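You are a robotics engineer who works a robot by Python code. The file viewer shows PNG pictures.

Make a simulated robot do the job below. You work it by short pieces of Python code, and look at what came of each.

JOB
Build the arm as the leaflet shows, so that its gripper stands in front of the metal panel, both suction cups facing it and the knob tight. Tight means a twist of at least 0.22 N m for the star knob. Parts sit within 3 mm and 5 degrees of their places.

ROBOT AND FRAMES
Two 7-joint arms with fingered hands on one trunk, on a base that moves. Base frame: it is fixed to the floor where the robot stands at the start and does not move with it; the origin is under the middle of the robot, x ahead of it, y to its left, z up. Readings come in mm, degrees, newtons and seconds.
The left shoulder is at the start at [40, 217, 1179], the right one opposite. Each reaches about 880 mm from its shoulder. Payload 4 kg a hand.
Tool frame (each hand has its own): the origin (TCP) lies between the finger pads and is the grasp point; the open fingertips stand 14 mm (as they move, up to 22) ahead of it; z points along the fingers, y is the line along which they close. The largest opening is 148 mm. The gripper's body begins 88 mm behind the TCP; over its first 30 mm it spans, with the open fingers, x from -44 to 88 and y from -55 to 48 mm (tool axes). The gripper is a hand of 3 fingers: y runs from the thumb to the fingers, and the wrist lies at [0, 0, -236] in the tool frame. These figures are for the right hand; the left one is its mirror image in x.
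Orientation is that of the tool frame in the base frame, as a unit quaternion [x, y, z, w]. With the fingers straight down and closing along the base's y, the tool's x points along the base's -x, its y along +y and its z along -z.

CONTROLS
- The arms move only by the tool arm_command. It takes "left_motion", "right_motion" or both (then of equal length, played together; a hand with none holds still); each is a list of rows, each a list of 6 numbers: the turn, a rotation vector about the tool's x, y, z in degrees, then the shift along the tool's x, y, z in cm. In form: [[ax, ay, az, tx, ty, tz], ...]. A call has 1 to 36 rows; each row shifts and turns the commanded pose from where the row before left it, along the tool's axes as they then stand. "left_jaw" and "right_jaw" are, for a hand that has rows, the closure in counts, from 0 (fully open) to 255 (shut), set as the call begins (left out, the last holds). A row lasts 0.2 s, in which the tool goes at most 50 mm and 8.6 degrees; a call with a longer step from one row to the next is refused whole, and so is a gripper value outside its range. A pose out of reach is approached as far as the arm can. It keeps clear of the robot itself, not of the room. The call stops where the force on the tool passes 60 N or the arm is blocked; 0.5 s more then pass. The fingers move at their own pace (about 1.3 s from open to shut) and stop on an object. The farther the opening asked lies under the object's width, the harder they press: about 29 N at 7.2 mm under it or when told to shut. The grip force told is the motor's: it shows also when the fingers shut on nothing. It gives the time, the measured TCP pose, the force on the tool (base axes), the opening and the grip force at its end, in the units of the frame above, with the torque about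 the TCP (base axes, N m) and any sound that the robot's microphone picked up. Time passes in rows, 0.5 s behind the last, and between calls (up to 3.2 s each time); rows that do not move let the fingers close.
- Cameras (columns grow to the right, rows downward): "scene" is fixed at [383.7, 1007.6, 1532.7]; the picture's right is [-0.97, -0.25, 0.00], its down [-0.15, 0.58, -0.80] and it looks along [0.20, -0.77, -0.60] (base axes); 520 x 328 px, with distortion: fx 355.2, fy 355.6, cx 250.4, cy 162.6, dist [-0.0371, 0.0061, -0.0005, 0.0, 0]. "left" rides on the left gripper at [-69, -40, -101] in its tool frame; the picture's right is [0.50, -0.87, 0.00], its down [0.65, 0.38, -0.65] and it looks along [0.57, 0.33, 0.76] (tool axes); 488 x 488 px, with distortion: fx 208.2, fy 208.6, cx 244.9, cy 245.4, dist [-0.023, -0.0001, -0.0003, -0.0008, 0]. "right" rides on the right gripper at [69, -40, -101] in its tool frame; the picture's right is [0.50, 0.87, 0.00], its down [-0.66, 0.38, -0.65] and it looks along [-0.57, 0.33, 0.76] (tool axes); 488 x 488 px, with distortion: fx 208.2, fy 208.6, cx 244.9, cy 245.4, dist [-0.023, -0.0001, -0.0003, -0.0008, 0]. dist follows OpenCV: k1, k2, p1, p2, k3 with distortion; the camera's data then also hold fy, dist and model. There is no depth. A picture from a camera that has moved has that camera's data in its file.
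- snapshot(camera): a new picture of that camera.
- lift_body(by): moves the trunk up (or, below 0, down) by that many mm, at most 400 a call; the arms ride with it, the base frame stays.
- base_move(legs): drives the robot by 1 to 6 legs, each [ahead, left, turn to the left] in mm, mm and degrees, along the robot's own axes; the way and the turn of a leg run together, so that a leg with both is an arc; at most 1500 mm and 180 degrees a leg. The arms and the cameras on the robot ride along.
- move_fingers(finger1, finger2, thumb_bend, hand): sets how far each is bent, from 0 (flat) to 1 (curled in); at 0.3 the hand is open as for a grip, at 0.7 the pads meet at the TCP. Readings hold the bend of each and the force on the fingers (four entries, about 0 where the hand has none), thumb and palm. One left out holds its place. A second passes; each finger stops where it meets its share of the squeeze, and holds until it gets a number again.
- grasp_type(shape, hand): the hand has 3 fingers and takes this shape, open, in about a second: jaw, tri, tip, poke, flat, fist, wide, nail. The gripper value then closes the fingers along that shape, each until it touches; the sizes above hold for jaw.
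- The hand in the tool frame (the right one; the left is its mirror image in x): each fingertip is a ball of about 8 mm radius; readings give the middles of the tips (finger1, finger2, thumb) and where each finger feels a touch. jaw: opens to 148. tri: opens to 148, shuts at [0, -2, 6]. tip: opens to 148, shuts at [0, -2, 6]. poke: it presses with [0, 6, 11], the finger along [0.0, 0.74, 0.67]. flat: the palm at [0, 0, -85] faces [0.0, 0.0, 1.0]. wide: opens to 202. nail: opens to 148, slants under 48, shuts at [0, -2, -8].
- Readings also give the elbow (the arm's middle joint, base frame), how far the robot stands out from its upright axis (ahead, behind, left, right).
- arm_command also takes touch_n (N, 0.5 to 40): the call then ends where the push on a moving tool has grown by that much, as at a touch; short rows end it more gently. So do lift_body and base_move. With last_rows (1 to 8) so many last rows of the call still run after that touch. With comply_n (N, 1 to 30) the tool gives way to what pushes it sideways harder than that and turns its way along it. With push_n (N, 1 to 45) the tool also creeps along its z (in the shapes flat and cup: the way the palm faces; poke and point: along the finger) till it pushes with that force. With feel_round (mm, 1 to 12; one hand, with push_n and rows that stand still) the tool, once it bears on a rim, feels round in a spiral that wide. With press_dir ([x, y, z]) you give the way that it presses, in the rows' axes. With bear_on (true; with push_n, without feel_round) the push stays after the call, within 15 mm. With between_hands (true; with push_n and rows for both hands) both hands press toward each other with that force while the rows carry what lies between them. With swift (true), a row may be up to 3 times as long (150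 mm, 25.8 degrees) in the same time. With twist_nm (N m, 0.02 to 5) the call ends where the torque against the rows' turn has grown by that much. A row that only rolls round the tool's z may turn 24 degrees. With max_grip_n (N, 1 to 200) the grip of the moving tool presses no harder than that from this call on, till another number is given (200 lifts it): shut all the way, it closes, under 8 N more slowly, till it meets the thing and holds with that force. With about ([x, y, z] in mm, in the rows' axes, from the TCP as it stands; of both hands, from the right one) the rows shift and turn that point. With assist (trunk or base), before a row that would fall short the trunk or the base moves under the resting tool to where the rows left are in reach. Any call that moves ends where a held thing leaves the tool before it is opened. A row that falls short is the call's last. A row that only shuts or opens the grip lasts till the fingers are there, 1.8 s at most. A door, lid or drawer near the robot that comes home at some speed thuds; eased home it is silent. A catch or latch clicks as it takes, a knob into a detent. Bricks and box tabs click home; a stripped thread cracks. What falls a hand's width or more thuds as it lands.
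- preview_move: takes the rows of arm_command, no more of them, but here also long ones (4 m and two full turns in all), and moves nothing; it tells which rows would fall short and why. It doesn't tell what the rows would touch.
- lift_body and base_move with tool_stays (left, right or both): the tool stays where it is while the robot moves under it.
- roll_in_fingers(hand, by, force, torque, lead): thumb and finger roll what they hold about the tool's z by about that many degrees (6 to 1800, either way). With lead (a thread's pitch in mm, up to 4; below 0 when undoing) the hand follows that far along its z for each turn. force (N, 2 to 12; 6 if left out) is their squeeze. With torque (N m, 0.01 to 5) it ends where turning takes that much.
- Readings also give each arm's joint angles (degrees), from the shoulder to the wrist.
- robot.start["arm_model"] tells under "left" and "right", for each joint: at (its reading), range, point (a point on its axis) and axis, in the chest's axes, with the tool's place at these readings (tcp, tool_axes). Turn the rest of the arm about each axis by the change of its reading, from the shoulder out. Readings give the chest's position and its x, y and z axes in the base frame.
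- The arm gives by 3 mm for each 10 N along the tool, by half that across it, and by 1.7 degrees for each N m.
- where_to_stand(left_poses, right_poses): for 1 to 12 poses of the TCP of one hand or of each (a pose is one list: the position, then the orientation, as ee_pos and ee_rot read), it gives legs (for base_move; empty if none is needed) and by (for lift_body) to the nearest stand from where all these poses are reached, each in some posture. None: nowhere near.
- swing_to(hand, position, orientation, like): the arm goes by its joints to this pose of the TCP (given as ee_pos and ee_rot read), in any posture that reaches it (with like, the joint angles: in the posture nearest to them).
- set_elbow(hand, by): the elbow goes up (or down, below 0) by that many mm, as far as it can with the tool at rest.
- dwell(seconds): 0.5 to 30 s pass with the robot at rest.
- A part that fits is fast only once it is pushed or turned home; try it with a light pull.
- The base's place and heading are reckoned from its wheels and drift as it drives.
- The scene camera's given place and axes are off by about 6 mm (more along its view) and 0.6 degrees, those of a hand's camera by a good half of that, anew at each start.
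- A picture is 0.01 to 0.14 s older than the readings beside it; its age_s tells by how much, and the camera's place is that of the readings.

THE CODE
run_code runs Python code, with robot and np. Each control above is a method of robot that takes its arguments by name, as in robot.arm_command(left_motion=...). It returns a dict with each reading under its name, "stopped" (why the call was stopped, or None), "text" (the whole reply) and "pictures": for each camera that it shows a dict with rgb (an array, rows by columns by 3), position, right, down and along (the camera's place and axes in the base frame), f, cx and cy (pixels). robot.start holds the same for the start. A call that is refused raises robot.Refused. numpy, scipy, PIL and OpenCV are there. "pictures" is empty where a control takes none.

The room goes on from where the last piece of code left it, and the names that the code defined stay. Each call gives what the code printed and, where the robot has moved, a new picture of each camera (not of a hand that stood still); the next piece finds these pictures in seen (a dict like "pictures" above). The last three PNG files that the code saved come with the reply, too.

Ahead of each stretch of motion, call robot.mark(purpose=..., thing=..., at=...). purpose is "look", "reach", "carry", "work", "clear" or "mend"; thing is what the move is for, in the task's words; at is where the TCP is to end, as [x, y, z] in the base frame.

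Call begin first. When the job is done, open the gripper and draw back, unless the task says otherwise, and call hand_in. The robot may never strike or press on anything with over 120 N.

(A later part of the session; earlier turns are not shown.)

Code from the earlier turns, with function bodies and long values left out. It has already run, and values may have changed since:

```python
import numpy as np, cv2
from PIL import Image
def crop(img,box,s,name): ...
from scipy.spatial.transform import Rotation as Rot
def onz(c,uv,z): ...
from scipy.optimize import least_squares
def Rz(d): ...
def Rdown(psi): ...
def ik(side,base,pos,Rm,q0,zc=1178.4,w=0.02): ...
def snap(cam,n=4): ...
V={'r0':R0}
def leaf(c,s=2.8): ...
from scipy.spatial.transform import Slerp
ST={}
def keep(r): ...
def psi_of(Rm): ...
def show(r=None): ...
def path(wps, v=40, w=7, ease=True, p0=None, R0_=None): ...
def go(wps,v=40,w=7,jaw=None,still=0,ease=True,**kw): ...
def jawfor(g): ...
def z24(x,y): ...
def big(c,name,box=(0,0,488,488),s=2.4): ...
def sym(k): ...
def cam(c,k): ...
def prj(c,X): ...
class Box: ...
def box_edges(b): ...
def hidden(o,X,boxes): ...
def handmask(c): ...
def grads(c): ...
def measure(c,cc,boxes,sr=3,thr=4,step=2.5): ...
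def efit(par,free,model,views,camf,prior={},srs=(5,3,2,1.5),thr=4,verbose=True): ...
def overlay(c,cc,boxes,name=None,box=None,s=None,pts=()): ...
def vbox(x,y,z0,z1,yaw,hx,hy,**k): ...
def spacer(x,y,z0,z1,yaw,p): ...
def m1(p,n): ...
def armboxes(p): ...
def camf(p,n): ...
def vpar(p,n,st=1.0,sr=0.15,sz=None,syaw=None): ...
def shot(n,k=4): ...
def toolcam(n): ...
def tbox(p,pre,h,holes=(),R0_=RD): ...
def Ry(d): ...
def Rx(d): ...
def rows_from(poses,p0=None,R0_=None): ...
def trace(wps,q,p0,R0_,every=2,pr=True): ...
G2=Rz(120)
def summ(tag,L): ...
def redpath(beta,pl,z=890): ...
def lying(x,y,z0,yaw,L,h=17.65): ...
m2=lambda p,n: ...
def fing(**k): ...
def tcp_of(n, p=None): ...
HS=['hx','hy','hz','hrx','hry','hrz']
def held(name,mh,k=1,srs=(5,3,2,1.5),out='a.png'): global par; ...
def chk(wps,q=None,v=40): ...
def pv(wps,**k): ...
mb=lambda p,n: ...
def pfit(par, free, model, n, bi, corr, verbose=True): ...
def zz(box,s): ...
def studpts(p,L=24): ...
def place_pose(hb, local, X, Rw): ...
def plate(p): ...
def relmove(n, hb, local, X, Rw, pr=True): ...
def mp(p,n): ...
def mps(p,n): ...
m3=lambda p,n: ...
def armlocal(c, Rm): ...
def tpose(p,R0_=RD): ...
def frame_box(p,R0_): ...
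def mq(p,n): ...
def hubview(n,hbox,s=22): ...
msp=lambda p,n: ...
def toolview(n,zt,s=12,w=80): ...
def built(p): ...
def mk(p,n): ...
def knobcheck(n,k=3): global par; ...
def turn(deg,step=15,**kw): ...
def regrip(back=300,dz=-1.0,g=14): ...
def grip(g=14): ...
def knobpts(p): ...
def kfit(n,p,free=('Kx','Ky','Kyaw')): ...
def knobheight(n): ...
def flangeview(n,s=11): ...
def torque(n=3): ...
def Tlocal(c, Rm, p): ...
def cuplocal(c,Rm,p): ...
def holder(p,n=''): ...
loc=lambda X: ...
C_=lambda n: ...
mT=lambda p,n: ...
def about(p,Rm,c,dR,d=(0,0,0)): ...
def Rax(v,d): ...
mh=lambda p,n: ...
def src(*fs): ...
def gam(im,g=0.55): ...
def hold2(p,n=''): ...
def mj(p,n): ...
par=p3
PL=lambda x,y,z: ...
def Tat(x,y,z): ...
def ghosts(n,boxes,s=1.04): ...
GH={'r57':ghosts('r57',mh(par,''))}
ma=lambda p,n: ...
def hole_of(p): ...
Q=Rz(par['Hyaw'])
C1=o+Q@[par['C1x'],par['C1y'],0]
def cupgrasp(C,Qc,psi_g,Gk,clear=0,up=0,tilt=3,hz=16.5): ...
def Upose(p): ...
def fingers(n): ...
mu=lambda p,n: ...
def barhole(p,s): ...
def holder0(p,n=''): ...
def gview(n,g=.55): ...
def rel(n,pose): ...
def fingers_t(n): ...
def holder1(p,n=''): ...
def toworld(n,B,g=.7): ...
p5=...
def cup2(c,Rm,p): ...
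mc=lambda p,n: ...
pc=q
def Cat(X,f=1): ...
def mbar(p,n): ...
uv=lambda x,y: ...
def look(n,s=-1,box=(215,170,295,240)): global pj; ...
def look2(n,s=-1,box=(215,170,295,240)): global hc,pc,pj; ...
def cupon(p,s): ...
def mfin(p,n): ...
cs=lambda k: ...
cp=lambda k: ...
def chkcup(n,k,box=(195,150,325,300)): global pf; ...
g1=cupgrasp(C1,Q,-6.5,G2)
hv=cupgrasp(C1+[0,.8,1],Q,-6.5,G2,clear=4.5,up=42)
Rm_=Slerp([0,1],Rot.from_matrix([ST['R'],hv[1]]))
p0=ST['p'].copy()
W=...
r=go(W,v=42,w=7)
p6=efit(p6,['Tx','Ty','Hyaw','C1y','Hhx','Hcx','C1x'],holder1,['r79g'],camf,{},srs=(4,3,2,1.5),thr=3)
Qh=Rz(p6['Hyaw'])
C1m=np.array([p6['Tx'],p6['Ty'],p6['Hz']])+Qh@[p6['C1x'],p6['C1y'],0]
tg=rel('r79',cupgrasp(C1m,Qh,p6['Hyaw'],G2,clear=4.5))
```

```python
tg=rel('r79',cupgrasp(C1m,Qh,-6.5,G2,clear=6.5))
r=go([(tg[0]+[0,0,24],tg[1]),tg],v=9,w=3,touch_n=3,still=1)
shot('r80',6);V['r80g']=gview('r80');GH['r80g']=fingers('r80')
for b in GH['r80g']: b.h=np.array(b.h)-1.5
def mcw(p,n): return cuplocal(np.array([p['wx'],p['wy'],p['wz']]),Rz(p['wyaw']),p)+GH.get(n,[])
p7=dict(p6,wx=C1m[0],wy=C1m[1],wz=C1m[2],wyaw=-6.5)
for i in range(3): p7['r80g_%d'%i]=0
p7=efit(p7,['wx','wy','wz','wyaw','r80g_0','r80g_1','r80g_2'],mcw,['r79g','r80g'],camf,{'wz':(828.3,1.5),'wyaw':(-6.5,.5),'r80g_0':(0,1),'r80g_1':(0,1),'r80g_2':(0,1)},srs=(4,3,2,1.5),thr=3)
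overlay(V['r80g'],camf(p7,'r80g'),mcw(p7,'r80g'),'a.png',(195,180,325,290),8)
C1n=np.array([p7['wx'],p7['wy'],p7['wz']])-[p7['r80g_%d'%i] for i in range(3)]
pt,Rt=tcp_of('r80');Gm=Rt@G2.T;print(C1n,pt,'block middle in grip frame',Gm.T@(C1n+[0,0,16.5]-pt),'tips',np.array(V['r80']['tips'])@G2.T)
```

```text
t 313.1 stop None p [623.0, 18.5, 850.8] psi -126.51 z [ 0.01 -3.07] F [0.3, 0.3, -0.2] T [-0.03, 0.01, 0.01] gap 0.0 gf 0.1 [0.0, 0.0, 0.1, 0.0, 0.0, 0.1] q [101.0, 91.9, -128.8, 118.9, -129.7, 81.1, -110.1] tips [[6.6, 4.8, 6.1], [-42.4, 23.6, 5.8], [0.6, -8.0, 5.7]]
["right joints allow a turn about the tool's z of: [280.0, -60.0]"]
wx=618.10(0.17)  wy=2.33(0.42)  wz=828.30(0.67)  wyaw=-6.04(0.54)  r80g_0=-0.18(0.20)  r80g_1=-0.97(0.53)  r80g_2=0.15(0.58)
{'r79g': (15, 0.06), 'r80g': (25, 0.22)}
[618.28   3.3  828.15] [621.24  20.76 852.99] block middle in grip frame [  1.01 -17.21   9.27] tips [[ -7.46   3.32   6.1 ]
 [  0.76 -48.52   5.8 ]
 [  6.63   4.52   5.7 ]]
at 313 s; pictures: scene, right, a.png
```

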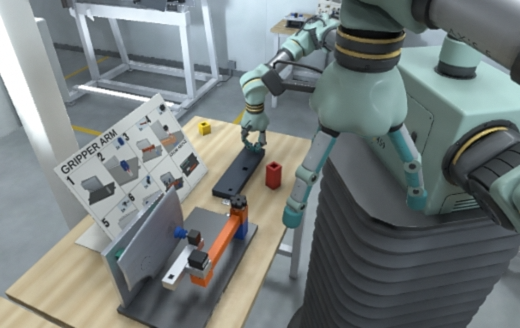

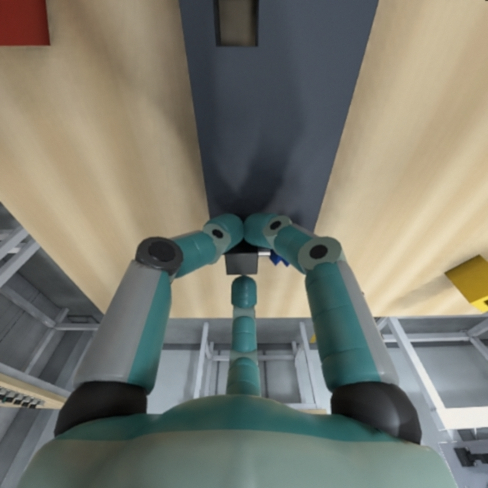

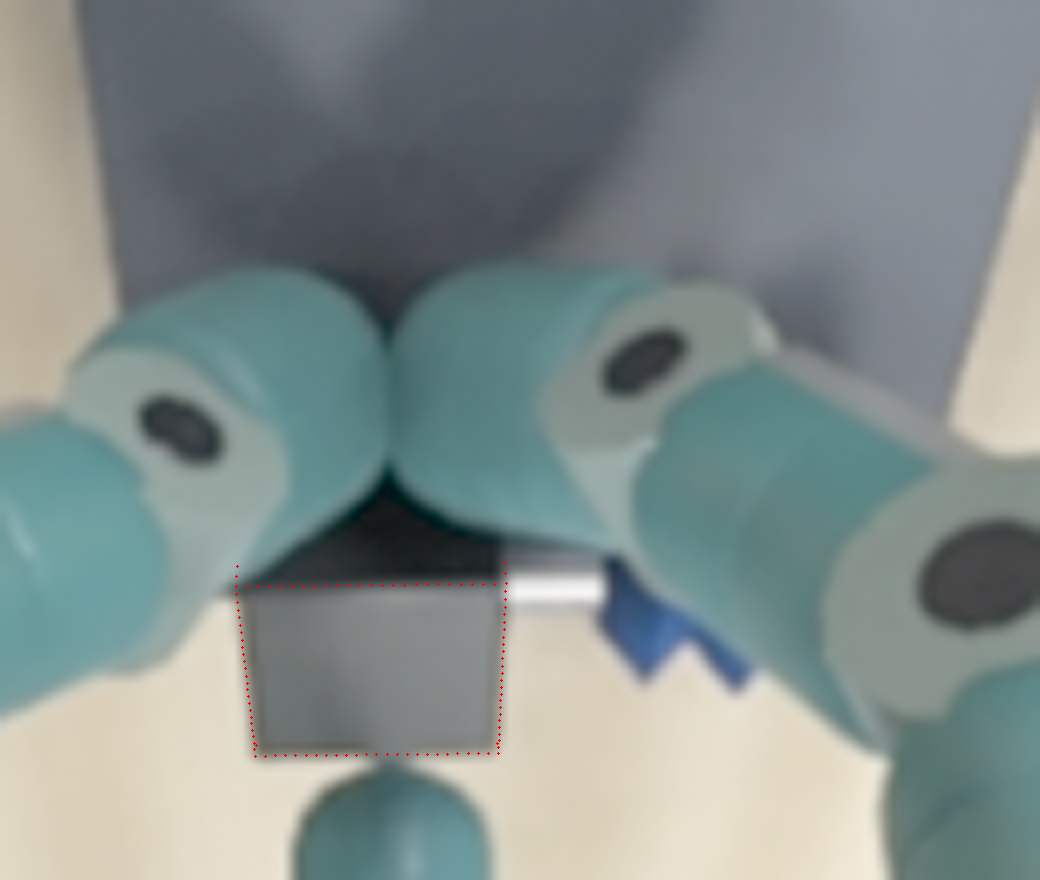

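```python
tg=rel('r80',cupgrasp(C1n+[0,0,.5],Qh,-6.4,G2,clear=0.3));print(tg[0]-ST['p'])
r=go([tg],v=2.5,w=3,touch_n=2,still=1,ease=False);print(r.get('right_touch'))
fing(finger2=0.70)
shot('r81',4);V['r81g']=gview('r81')
print(np.array(V['r81']['tips'])@G2.T)
if ST['r'].get('right_touch'): print([None if t is None else (G2@np.array(t)).round(1) for t in ST['r']['right_touch']])
crop(V['r81g']['rgb'],(195,180,325,290),8,'a.png')
```

```text
[-1.62 -5.57 -1.89]
t 314.6 stop stopped in row 4 (right hand): the force on the tool changed by as much as was asked; the commanded pose now lies on the row's line, as far along as the tool got p [621.0, 15.2, 849.8] psi -126.51 z [ 0.01 -3.07] F [-0.5, 1.4, 0.9] T [0.01, 0.0, 0.02] gap 0.0 gf 0.2 [0.1, 0.0, 0.0, 0.1, 0.0, 0.0] q [100.8, 92.6, -128.5, 118.9, -129.8, 81.3, -110.9] tips [[6.7, 3.7, 6.2], [-42.4, 23.6, 5.8], [0.6, -8.0, 5.7]]
["right joints allow a turn about the tool's z of: [280.0, -60.0]", "stopped in row 4 (right hand): the force on the tool changed by as much as was asked; the commanded pose now lies on the row's line, as far along as the tool got"]
None
t 316.0 stop None p [620.5, 14.4, 850.4] psi -126.46 z [-0.04 -3.23] F [-0.4, -1.5, 2.7] T [-0.06, 0.03, 0.01] gap 0.0 gf 6.1 [2.4, 6.8, 0.1, 0.0, 4.4, 0.0] q [100.8, 92.6, -128.4, 118.8, -129.9, 81.4, -110.9] tips [[7.8, 2.4, 6.4], [-25.1, 13.9, 11.4], [-0.6, -9.1, 6.5]]
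  bend [0.69, 0.57, 0.7] touch [[3.5, 5.4, 6.4], [-20.2, 10.9, 10.5], [-3.8, -5.9, 7.3]]
[[ -5.98   5.55   6.4 ]
 [  0.51 -28.69  11.4 ]
 [  8.18   4.03   6.5 ]]
[array([-6.4,  0.3,  6.4]), array([  0.7, -22.9,  10.5]), array([ 7. , -0.3,  7.3])]
at 316 s; pictures: scene, right, a.png
```

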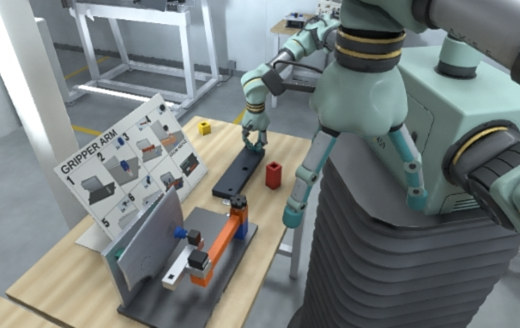

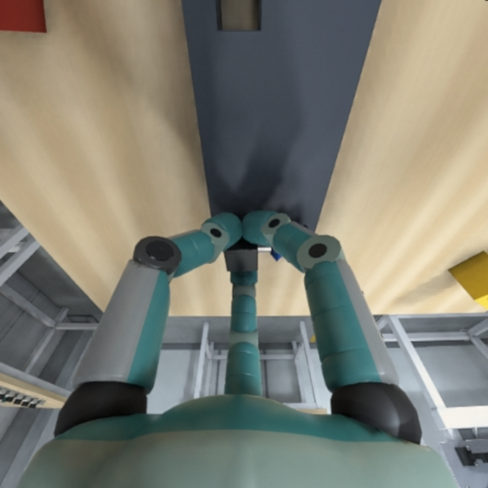

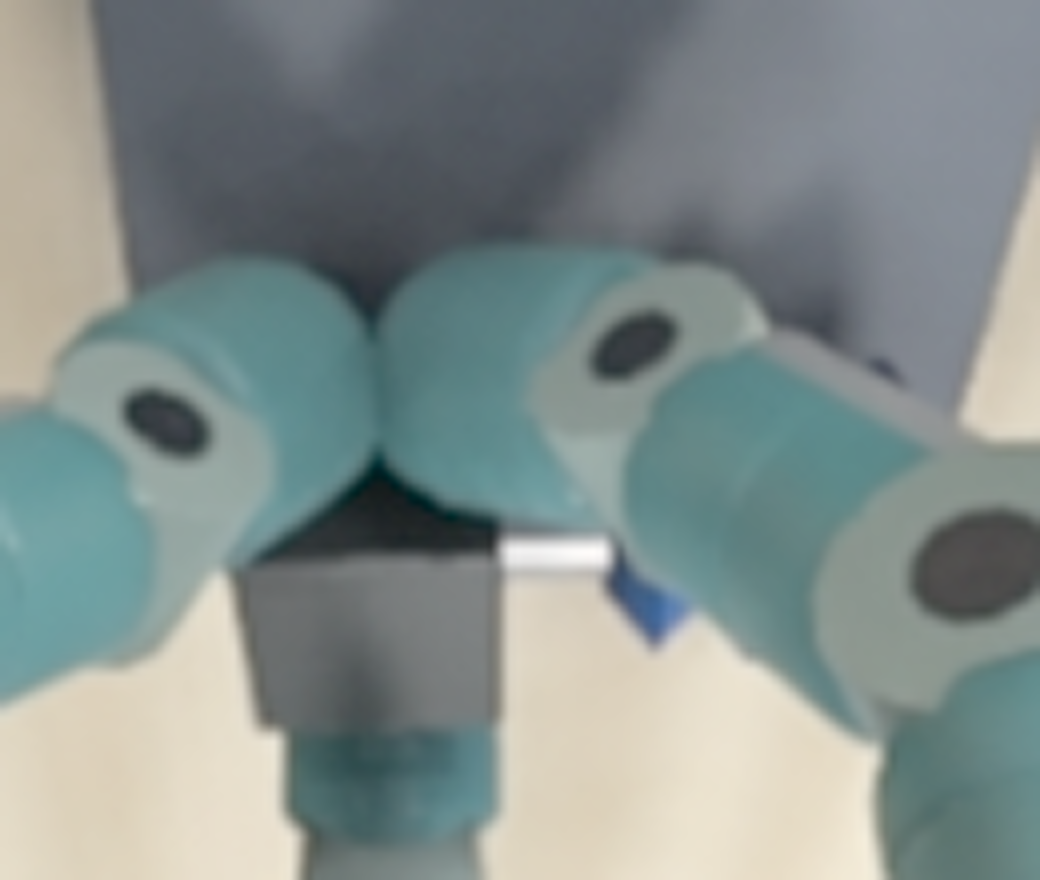

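```python
robot.mark(purpose='carry',thing='second suction cup onto the crossbar',at=[641.,643.,952.])
r=go([(ST['p']+[0,0,28],ST['R'])],v=5,w=3,touch_n=5,still=1)
shot('r82',6);V['r82g']=gview('r82')
print(np.array(V['r82']['tips'])@G2.T)
if r.get('right_touch'): print([None if t is None else (G2@np.array(t)).round(1) for t in r['right_touch']])
# first guess: as the first cup lay in the grip frame
RC=G2.T@Rx(-10.7)@Rdown(0).T;c0=G2.T@np.array([1,-10.3,23.5]);print(RC,c0)
pc2=dict(pc);pc2.update(hx=c0[0],hy=c0[1],hz=c0[2],hrx=0,hry=0,hrz=0,Pl=16.4)
n=toolcam('r82g');GH[n]=fingers_t('r82')
overlay(V[n],camf(pc2,n),mc(pc2,n),'b.png',(205,180,305,290),9)
crop(V['r82g']['rgb'],(205,180,305,290),9,'a.png')
V['s82']=snap('scene',4);crop(gam(V['s82']['rgb'],.7),(225,115,285,175),14,'c.png')
```

```text
t 318.0 stop None p [620.9, 14.8, 879.1] psi -126.46 z [-0.14 -3.02] F [0.8, 0.6, -0.7] T [-0.01, -0.01, 0.02] gap 0.0 gf 8.3 [3.7, 7.5, 0.0, 0.0, 5.2, 0.0] q [102.3, 95.0, -123.5, 120.9, -130.4, 89.2, -115.5] tips [[7.2, 4.1, 4.5], [-24.9, 14.4, 12.1], [0.3, -6.2, 5.7]]
["right joints allow a turn about the tool's z of: [290.0, -50.0]"]
[[ -7.15   4.19   4.5 ]
 [ -0.02 -28.76  12.1 ]
 [  5.22   3.36   5.7 ]]
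[array([-7.9, -1. ,  9.3]), array([  0.4, -23.5,  10.7]), array([ 5. , -2.3,  5.9])]
[[ 0.5   0.85 -0.16]
 [ 0.87 -0.49  0.09]
 [ 0.   -0.19 -0.98]] [-9.42  4.28 23.5 ]
at 318 s; pictures: scene, right, b.png, a.png, c.png
```

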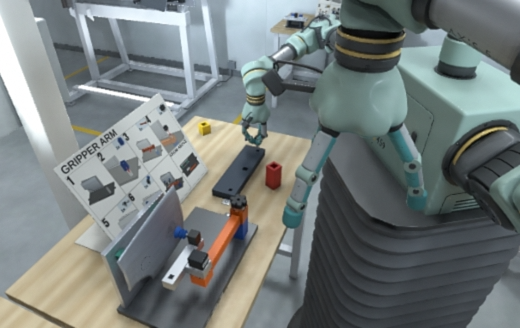

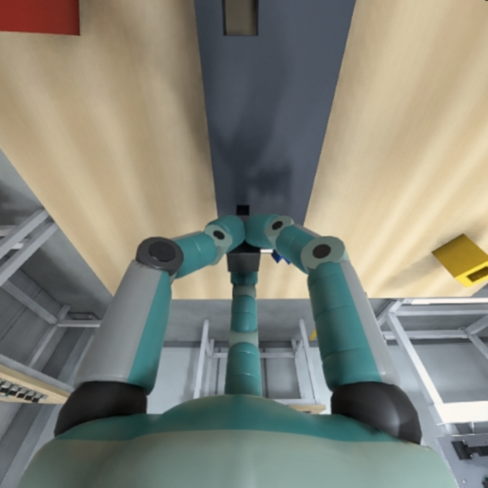

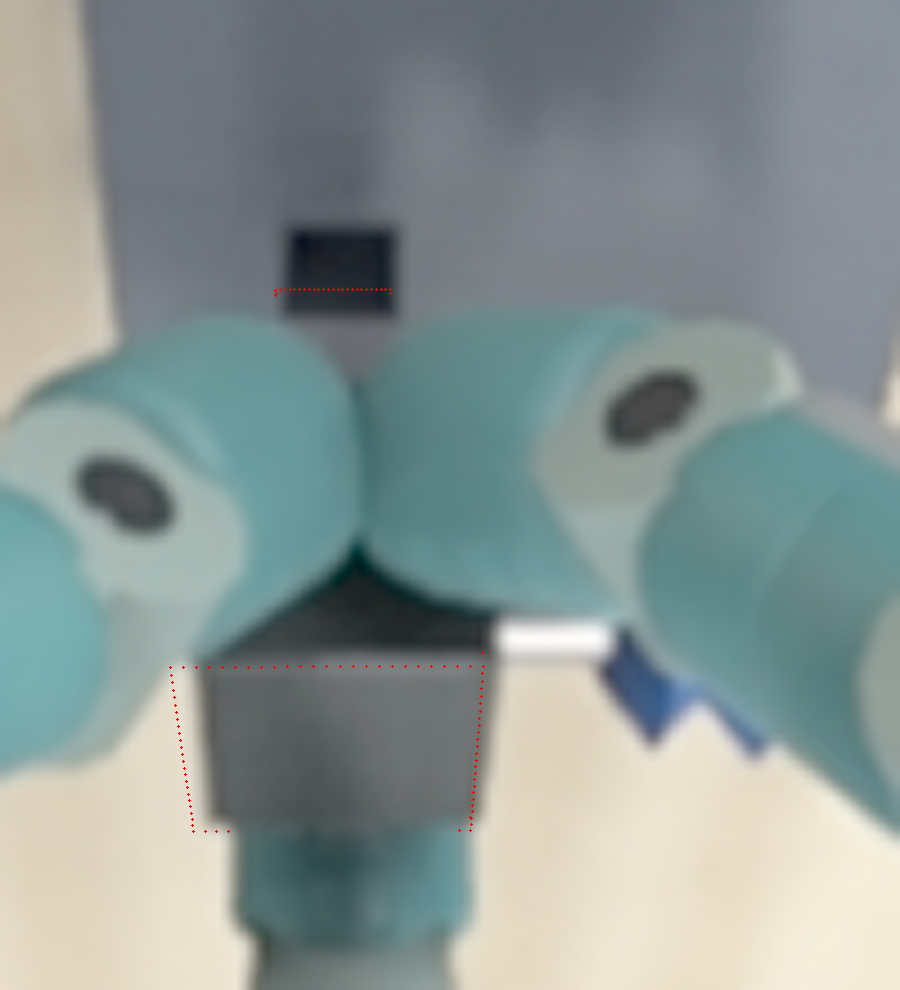

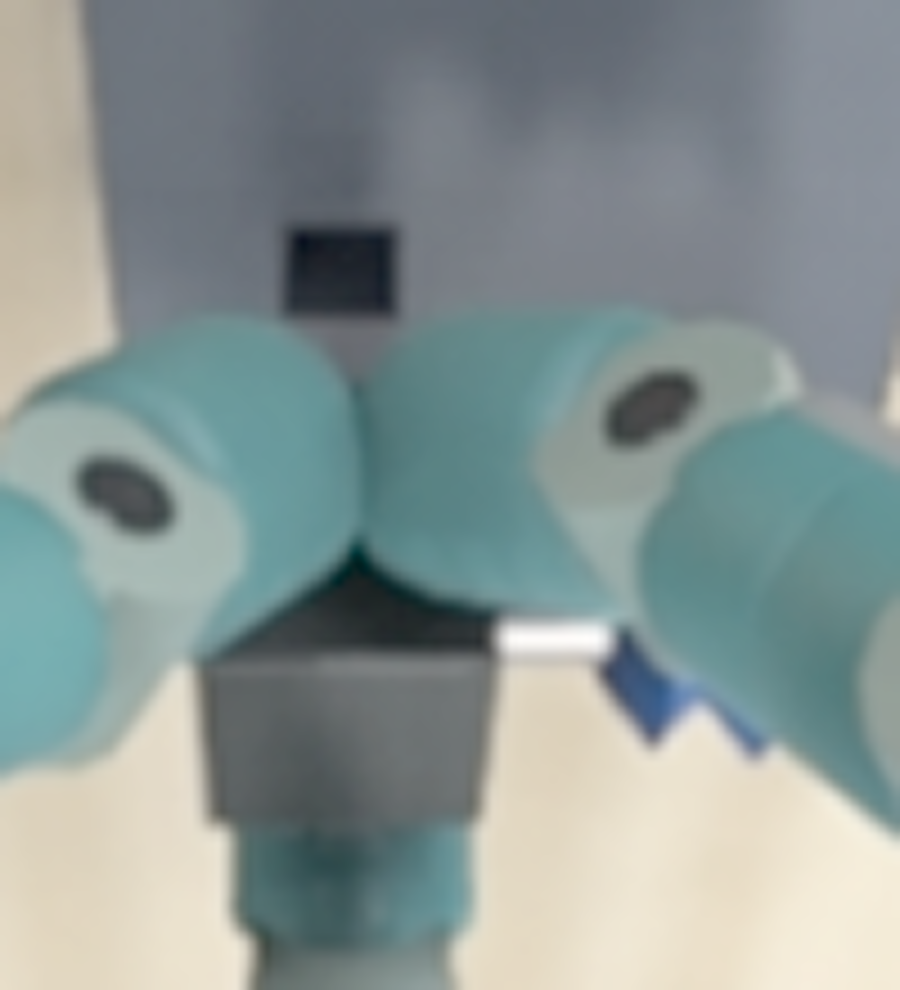

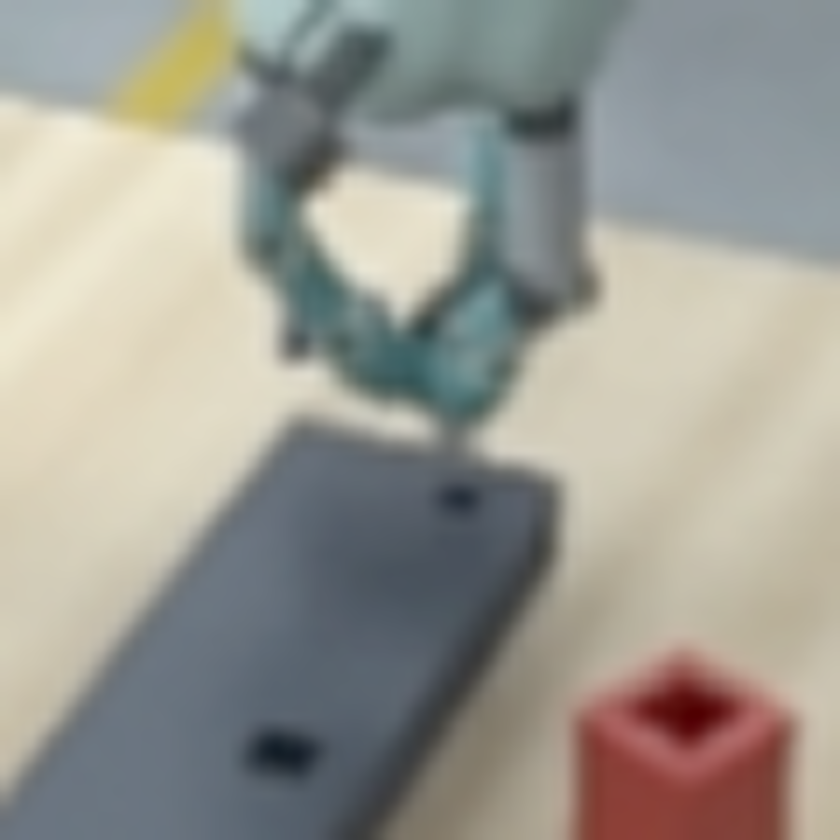

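```python
TP=np.mean([V['r82']['tips']],0)
def cupfit(n,p0,tips,extra=[],tilt_sd=1.5):
    # edges of the block + fingertips 16.7 mm off its middle plane
    nt=toolcam(n+'g');GH[nt]=fingers_t(n)
    for b in GH[nt]: b.h=np.array(b.h)-1
    mdl=lambda p,n:cuplocal(*tpose(p,RC),p)+GH[nt];p=dict(p0)
    for sr in (4,3,2,1.5):
        m=measure(V[nt],camf(p,nt),mdl(p,nt),sr,3)
        def res(x):
            q=dict(p);q.update(zip(HS,x));E=np.concatenate([box_edges(b) for b in mdl(q,nt)])[m[:,0].astype(int)]
            X=E[:,0]+(E[:,1]-E[:,0])*m[:,1:2];e=((prj(camf(q,nt),X)-m[:,2:4])*m[:,4:6]).sum(1)
            c_,R_=tpose(q,RC);t=(np.array(tips)-c_)@R_
            ex=[(prj(camf(q,nt),c_+R_@np.array(l,float))-np.array(u))*w for l,u,w in extra]
            return np.r_[e*.6,(np.abs(t[:,1])-16.7)*.8,(t[1,2]-(t[0,2]+t[2,2])/2+.6)*.4,np.array(x[3:])/4*.6,np.ravel(ex)]
        s=least_squares(res,[p[k] for k in HS],loss='soft_l1',f_scale=.4);p.update(zip(HS,s.x))
    sd=np.sqrt(np.diag(np.linalg.pinv(s.jac.T@s.jac)))*.35
    c_,R_=tpose(p,RC);print('  '.join('%s=%.2f(%.2f)'%(k,p[k],e) for k,e in zip(HS,sd)),len(m));print('tips in cup frame',((np.array(tips)-c_)@R_).round(1).tolist())
    pt,Rt=tcp_of(n);print('peg tip world',pt+Rt@(c_+R_@[0,0,-p['Pl']]),'axis',(Rt@R_[:,2]*57.3),'yaw',np.degrees(np.arctan2(*(Rt@R_[:,0])[1::-1])))
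    overlay(V[nt],camf(p,nt),cup2(c_,R_,p),'b.png',(205,180,305,290),9);return p
c0=G2.T@np.array([0,-9.5,24]);pc2.update(hx=c0[0],hy=c0[1],hz=c0[2])
pc2=cupfit('r82',pc2,TP)
c_=camf(pc2,'r82');print('socket',onz(c_,(205+341/9-.5,180+273/9-.5),828.3))
```

```text
hx=-7.76(0.61)  hy=5.13(0.73)  hz=24.69(0.50)  hrx=-0.09(1.61)  hry=1.16(1.37)  hrz=0.62(1.09) 12
tips in cup frame [[6.7, 17.3, 17.0], [-0.2, -16.5, 16.3], [-5.7, 16.2, 16.1]]
peg tip world [619.76   6.58 839.43] axis [-1.78 -8.4  56.65] yaw -6.971486993090752
socket [618.11   3.33 828.3 ]
at 318 s; pictures: b.png
```

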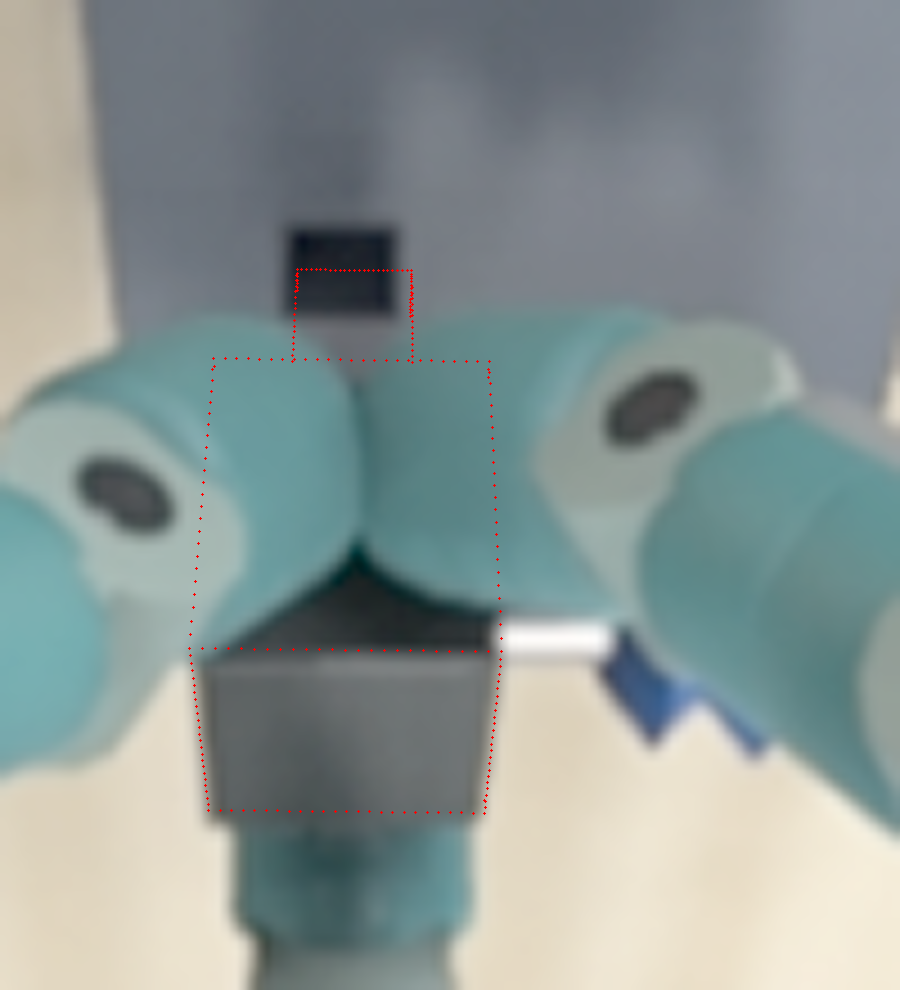

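```python
def enh(n,box,s=20,lo=20,hi=120):
    x0,y0,x1,y1=box;im=V[n]['rgb'][y0:y1,x0:x1].astype(np.float32);im=np.clip((im-lo)/(hi-lo),0,1)*255
    return cv2.resize(im,None,fx=s,fy=s,interpolation=cv2.INTER_CUBIC).clip(0,255).astype(np.uint8)
shot('r82',12);V['r82g']=gview('r82')
Image.fromarray(np.hstack([enh(n,(224,198,266,280),12,10,130) for n in ('r80','r81','r82')])).save('a.png')
Image.fromarray(enh('r82',(228,198,260,230),30,20,90)).save('b.png')
for n in ('r80','r81','r82'):
    im=V[n]['rgb'].astype(float).mean(2);print(n,im[244:280,236:250].mean(1).round(0))
print(V['r82']['rgb'][200:230,243].tolist())
```

```text
r80 [  9.   5.   5.   6.   6.   8.   8.   9.  19.  50.  80.  83.  81.  80.  80.  80.  79.  78.  77.  76.  75.  74.  73.  72.  70.  69.  68.  67.  65.
  63.  89. 121.  95.  59.  44.  43.]
r81 [ 8.  9. 10. 10. 15. 37. 62. 69. 66. 65. 65. 64. 63. 62. 61. 59. 57. 55. 53. 51. 50. 48. 47. 45. 45. 44. 42. 37. 32. 32. 33. 31. 33. 38. 42. 44.]
r82 [31. 22. 16. 12. 12. 13. 14. 17. 32. 54. 62. 55. 52. 51. 50. 49. 47. 46. 45. 44. 43. 42. 40. 39. 38. 37. 36. 36. 34. 31. 31. 30. 31. 35. 39. 41.]
[[36, 41, 49], [37, 43, 49], [38, 44, 51], [39, 44, 51], [32, 37, 42], [16, 19, 24], [4, 7, 10], [4, 6, 9], [5, 6, 9], [5, 6, 10], [5, 7, 10], [7, 9, 12], [7, 10, 13], [8, 10, 13], [14, 16, 20], [32, 34, 38], [47, 49, 53], [50, 52, 57], [48, 51, 56], [47, 51, 56], [44, 52, 56], [42, 55, 59], [41, 62, 65], [41, 70, 73], [42, 76, 78], [40, 76, 79], [39, 76, 79], [40, 77, 81], [40, 79, 82], [40, 79, 83]]
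at 318 s; pictures: a.png, b.png
```

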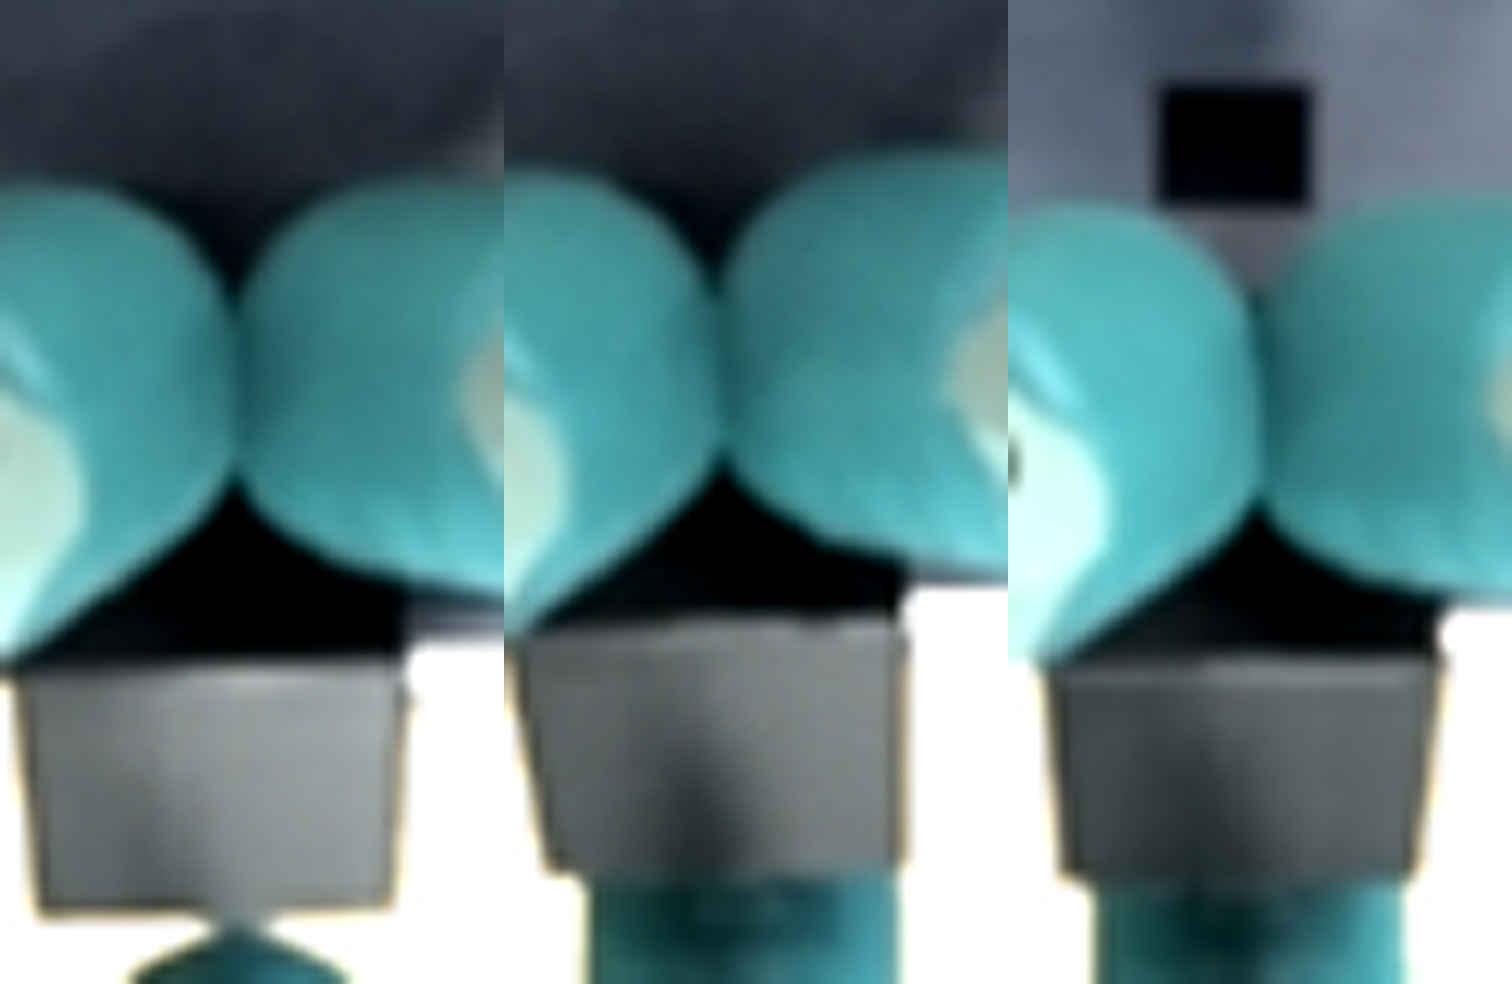

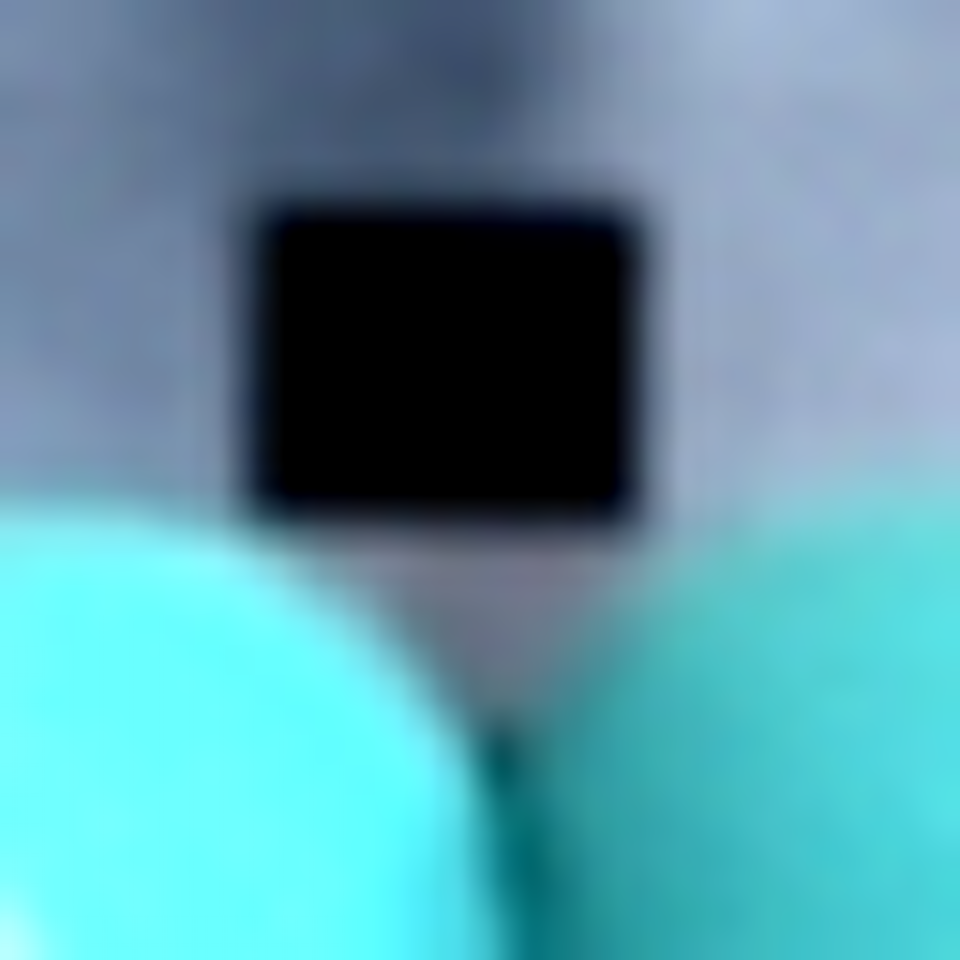

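```python
from scipy.ndimage import map_coordinates
def topedges(n,y0,y1,xl,xr):
    im=V[n]['rgb'].astype(float).mean(2);lin=(im/255)**1.0;out=[]
    def cross(f,a,b):
        t=np.arange(a,b,.05);v=f(t);lo,hi=v[:8].mean(),v[-8:].mean();k=np.argmin(np.abs(v-(lo+hi)/2));return t[k]
    for x in np.linspace(xl+6,xr-3,8): out.append((0,x,cross(lambda t:map_coordinates(lin,[t,0*t+x],order=3),y0-2.2,y0+3.2)))
    for x in np.linspace(xl+5,xr-5,8): out.append((1,x,cross(lambda t:map_coordinates(lin,[t,0*t+x],order=3),y1-2,y1+2)))
    for y in np.linspace(y0+4,y1-3,6):
        out.append((2,cross(lambda t:map_coordinates(lin,[0*t+y,t],order=3),xl-3,xl+4),y));out.append((3,cross(lambda t:map_coordinates(lin,[0*t+y,t],order=3),xr-4,xr+3),y))
    return np.array(out)
def topres(c,c_,R_,E,p):
    K=lambda x,y:c_+R_@np.array([x*p['Cl'],y*p['Cw'],p['Ch']]);ed=[(K(-1,1),K(1,1)),(K(-1,-1),K(1,-1)),(K(-1,1),K(-1,-1)),(K(1,1),K(1,-1))];o=[]
    for k,u,v in E:
        a,b=[prj(c,X) for X in ed[int(k)]];d=(b-a)/np.linalg.norm(b-a);o.append(d[0]*(v-a[1])-d[1]*(u-a[0]))
    return np.array(o)
E80=topedges('r80',252.7,274,225.5,257);E82=topedges('r82',252.3,271.2,227.5,258.5)
# far edge: colour step to the green finger
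def faredge(n,E):
    g=V[n]['rgb'].astype(float);g=g[...,1]-g[...,0]
    for e in E:
        if e[0]==1:
            t=np.arange(267.5,275,.05);v=map_coordinates(g,[t,0*t+e[1]],order=3);e[2]=t[np.argmin(np.abs(v-(v[:10].mean()+v[-10:].mean())/2))]
    return E
E82=faredge('r82',E82)
print(E80.round(1).T,E82.round(1).T)
r80=topres(camf(par,'r80'),C1n,Rz(-6.4),E80,pc2);print([round(r80[E80[:,0]==k].mean(),2) for k in range(4)])
def topfit(n,E,tips,p0,bias=np.zeros(4),extra=[]):
    c=camf(par,toolcam(n))
    def res(x):
        q=dict(p0);q.update(zip(HS,x));c_,R_=tpose(q,RC);t=(np.array(tips)-c_)@R_
        ex=[(prj(c,c_+R_@np.array(l,float))-np.array(u))*w for l,u,w in extra]
        return np.r_[(topres(c,c_,R_,E,q)-bias[E[:,0].astype(int)])*.5,(np.abs(t[:,1])-16.7)*.5,np.array(x[3:])/4*.4,np.ravel(ex)]
    s=least_squares(res,[p0[k] for k in HS],loss='soft_l1',f_scale=.3);p=dict(p0);p.update(zip(HS,s.x))
    sd=np.sqrt(np.diag(np.linalg.pinv(s.jac.T@s.jac)))*.3;c_,R_=tpose(p,RC)
    print('  '.join('%s=%.2f(%.2f)'%(k,p[k],e) for k,e in zip(HS,sd)));print('tips in cup frame',((np.array(tips)-c_)@R_).round(1).tolist())
    pt,Rt=tcp_of(n);print('bottom world',pt+Rt@c_,'axis',(Rt@R_[:,2]*57.3),'yaw',np.degrees(np.arctan2(*(Rt@R_[:,0])[1::-1])))
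    print('block edge, peg tip rows',prj(c,c_+R_@[0,p['Cw'],0]),prj(c,c_+R_@[0,4.9,-13.5]),prj(c,c_+R_@[0,4.9,-16.4]));return p
pA=topfit('r82',E82,TP,pc2)
pB=topfit('r82',E82,TP,pc2,np.array([r80[E80[:,0]==k].mean() for k in range(4)]))
```

```text
[[  0.    0.    0.    0.    0.    0.    0.    0.    1.    1.    1.    1.    1.    1.    1.    1.    2.    3.    2.    3.    2.    3.    2.    3.
    2.    3.    2.    3. ]
 [231.5 234.7 237.9 241.1 244.4 247.6 250.8 254.  230.5 233.6 236.6 239.7 242.8 245.9 248.9 252.  224.3 258.2 224.6 257.7 224.8 257.6 225.2 257.4
  225.5 257.2 225.7 257. ]
 [253.5 253.4 253.2 252.9 252.8 252.7 252.7 252.7 274.4 274.4 274.3 273.9 274.8 275.8 273.9 274.2 256.7 256.7 259.6 259.6 262.4 262.4 265.3 265.3
  268.1 268.1 271.  271. ]] [[  0.    0.    0.    0.    0.    0.    0.    0.    1.    1.    1.    1.    1.    1.    1.    1.    2.    3.    2.    3.    2.    3.    2.    3.
    2.    3.    2.    3. ]
 [233.5 236.6 239.8 242.9 246.1 249.2 252.4 255.5 232.5 235.5 238.5 241.5 244.5 247.5 250.5 253.5 226.3 259.9 226.5 259.6 226.6 259.2 226.9 259.
  227.1 258.6 227.3 258.3]
 [252.3 252.3 252.2 252.  252.  252.1 252.2 252.2 271.7 271.8 271.8 271.8 272.  271.6 271.7 271.4 256.3 256.3 258.7 258.7 261.1 261.1 263.4 263.4
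  265.8 265.8 268.2 268.2]]
[np.float64(0.29), np.float64(0.57), np.float64(0.26), np.float64(-0.25)]
hx=-9.16(0.58)  hy=5.08(0.71)  hz=23.52(0.41)  hrx=-0.34(1.55)  hry=-2.31(1.02)  hrz=0.50(1.27)
tips in cup frame [[6.9, 17.4, 16.7], [0.2, -16.4, 14.0], [-5.4, 16.3, 15.5]]
bottom world [618.39   3.14 856.86] axis [ 0.08 -5.49 57.04] yaw -6.9433620409436205
block edge, peg tip rows [242.57 221.29] [242.43 214.8 ] [242.4  212.32]
hx=-9.00(0.59)  hy=5.07(0.70)  hz=24.04(0.42)  hrx=-0.19(1.58)  hry=-1.71(1.03)  hrz=0.36(1.36)
tips in cup frame [[6.9, 17.5, 17.1], [0.1, -16.3, 14.7], [-5.4, 16.4, 15.9]]
bottom world [618.47   3.24 856.34] axis [-0.14 -6.06 56.98] yaw -6.792926118328873
block edge, peg tip rows [242.63 220.82] [242.55 214.19] [242.53 211.69]
at 318 s; pictures: none, as the robot has not moved
```

```python
pc=dict(pA)
for k in HS: pc[k]=(pA[k]+pB[k])/2
pc['Pl']=13.5;hc=frame_box(pc,RC)
Xh=np.array([640.3,628.6,926.7]);Rw=Rz(-6.8)@Ry(.4)
W=[Cat([620,30,895],.15),Cat([626,190,955],.5),Cat(PL(42,-10,985),.8),Cat(PL(34,130,992),1),Cat(PL(37,205,987),1),Cat(Xh+[-1,-6,42]),Cat(Xh+[0,0,25])]
print([w[0] for w in W]);chk(W);pv(path(W,34,5))
robot.mark(purpose='carry',thing='second suction cup onto the crossbar',at=[float(x) for x in Cat(Xh)[0]])
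r=go(W,v=34,w=5,still=1)
shot('r83',8);V['r83g']=gview('r83');big(V['r83'],'a.png')
n=toolcam('r83g');overlay(V[n],camf(pc,n),cup2(*tpose(pc,RC),pc),'b.png',(205,170,305,290),9)
```

```text
[array([621.4 ,  41.91, 918.02]), array([627.46, 202.72, 977.58]), array([ 613.1 ,  387.17, 1007.18]), array([ 621.15,  527.62, 1013.9 ]), array([ 632.69,  601.78, 1008.9 ]), array([640.85, 636.44, 990.6 ]), array([641.85, 642.44, 973.6 ])]
 end [  93.  -14. -108.   37. -110.  110. -104.    0.  546.  419. 1239.] min|j6| 91.0 maxj4 128.0 j5 -131.0 maxj2 93.0 err 0.0 step 14.0
every row is in reach
t 323.9 stop None p [641.9, 643.1, 975.0] psi -126.10 z [-0.4  -8.79] F [-0.1, 0.0, -0.4] T [0.03, -0.05, 0.01] gap 0.0 gf 7.6 [3.7, 7.5, 0.0, 0.0, 5.2, 0.1] q [94.6, -12.2, -106.6, 42.2, -110.7, 109.6, -100.7] tips [[7.2, 4.1, 4.5], [-25.7, 15.0, 11.4], [0.7, -6.7, 5.7]]
["right joints allow a turn about the tool's z of: [290.0, -70.0]"]
at 324 s; pictures: scene, right, a.png, b.png
```

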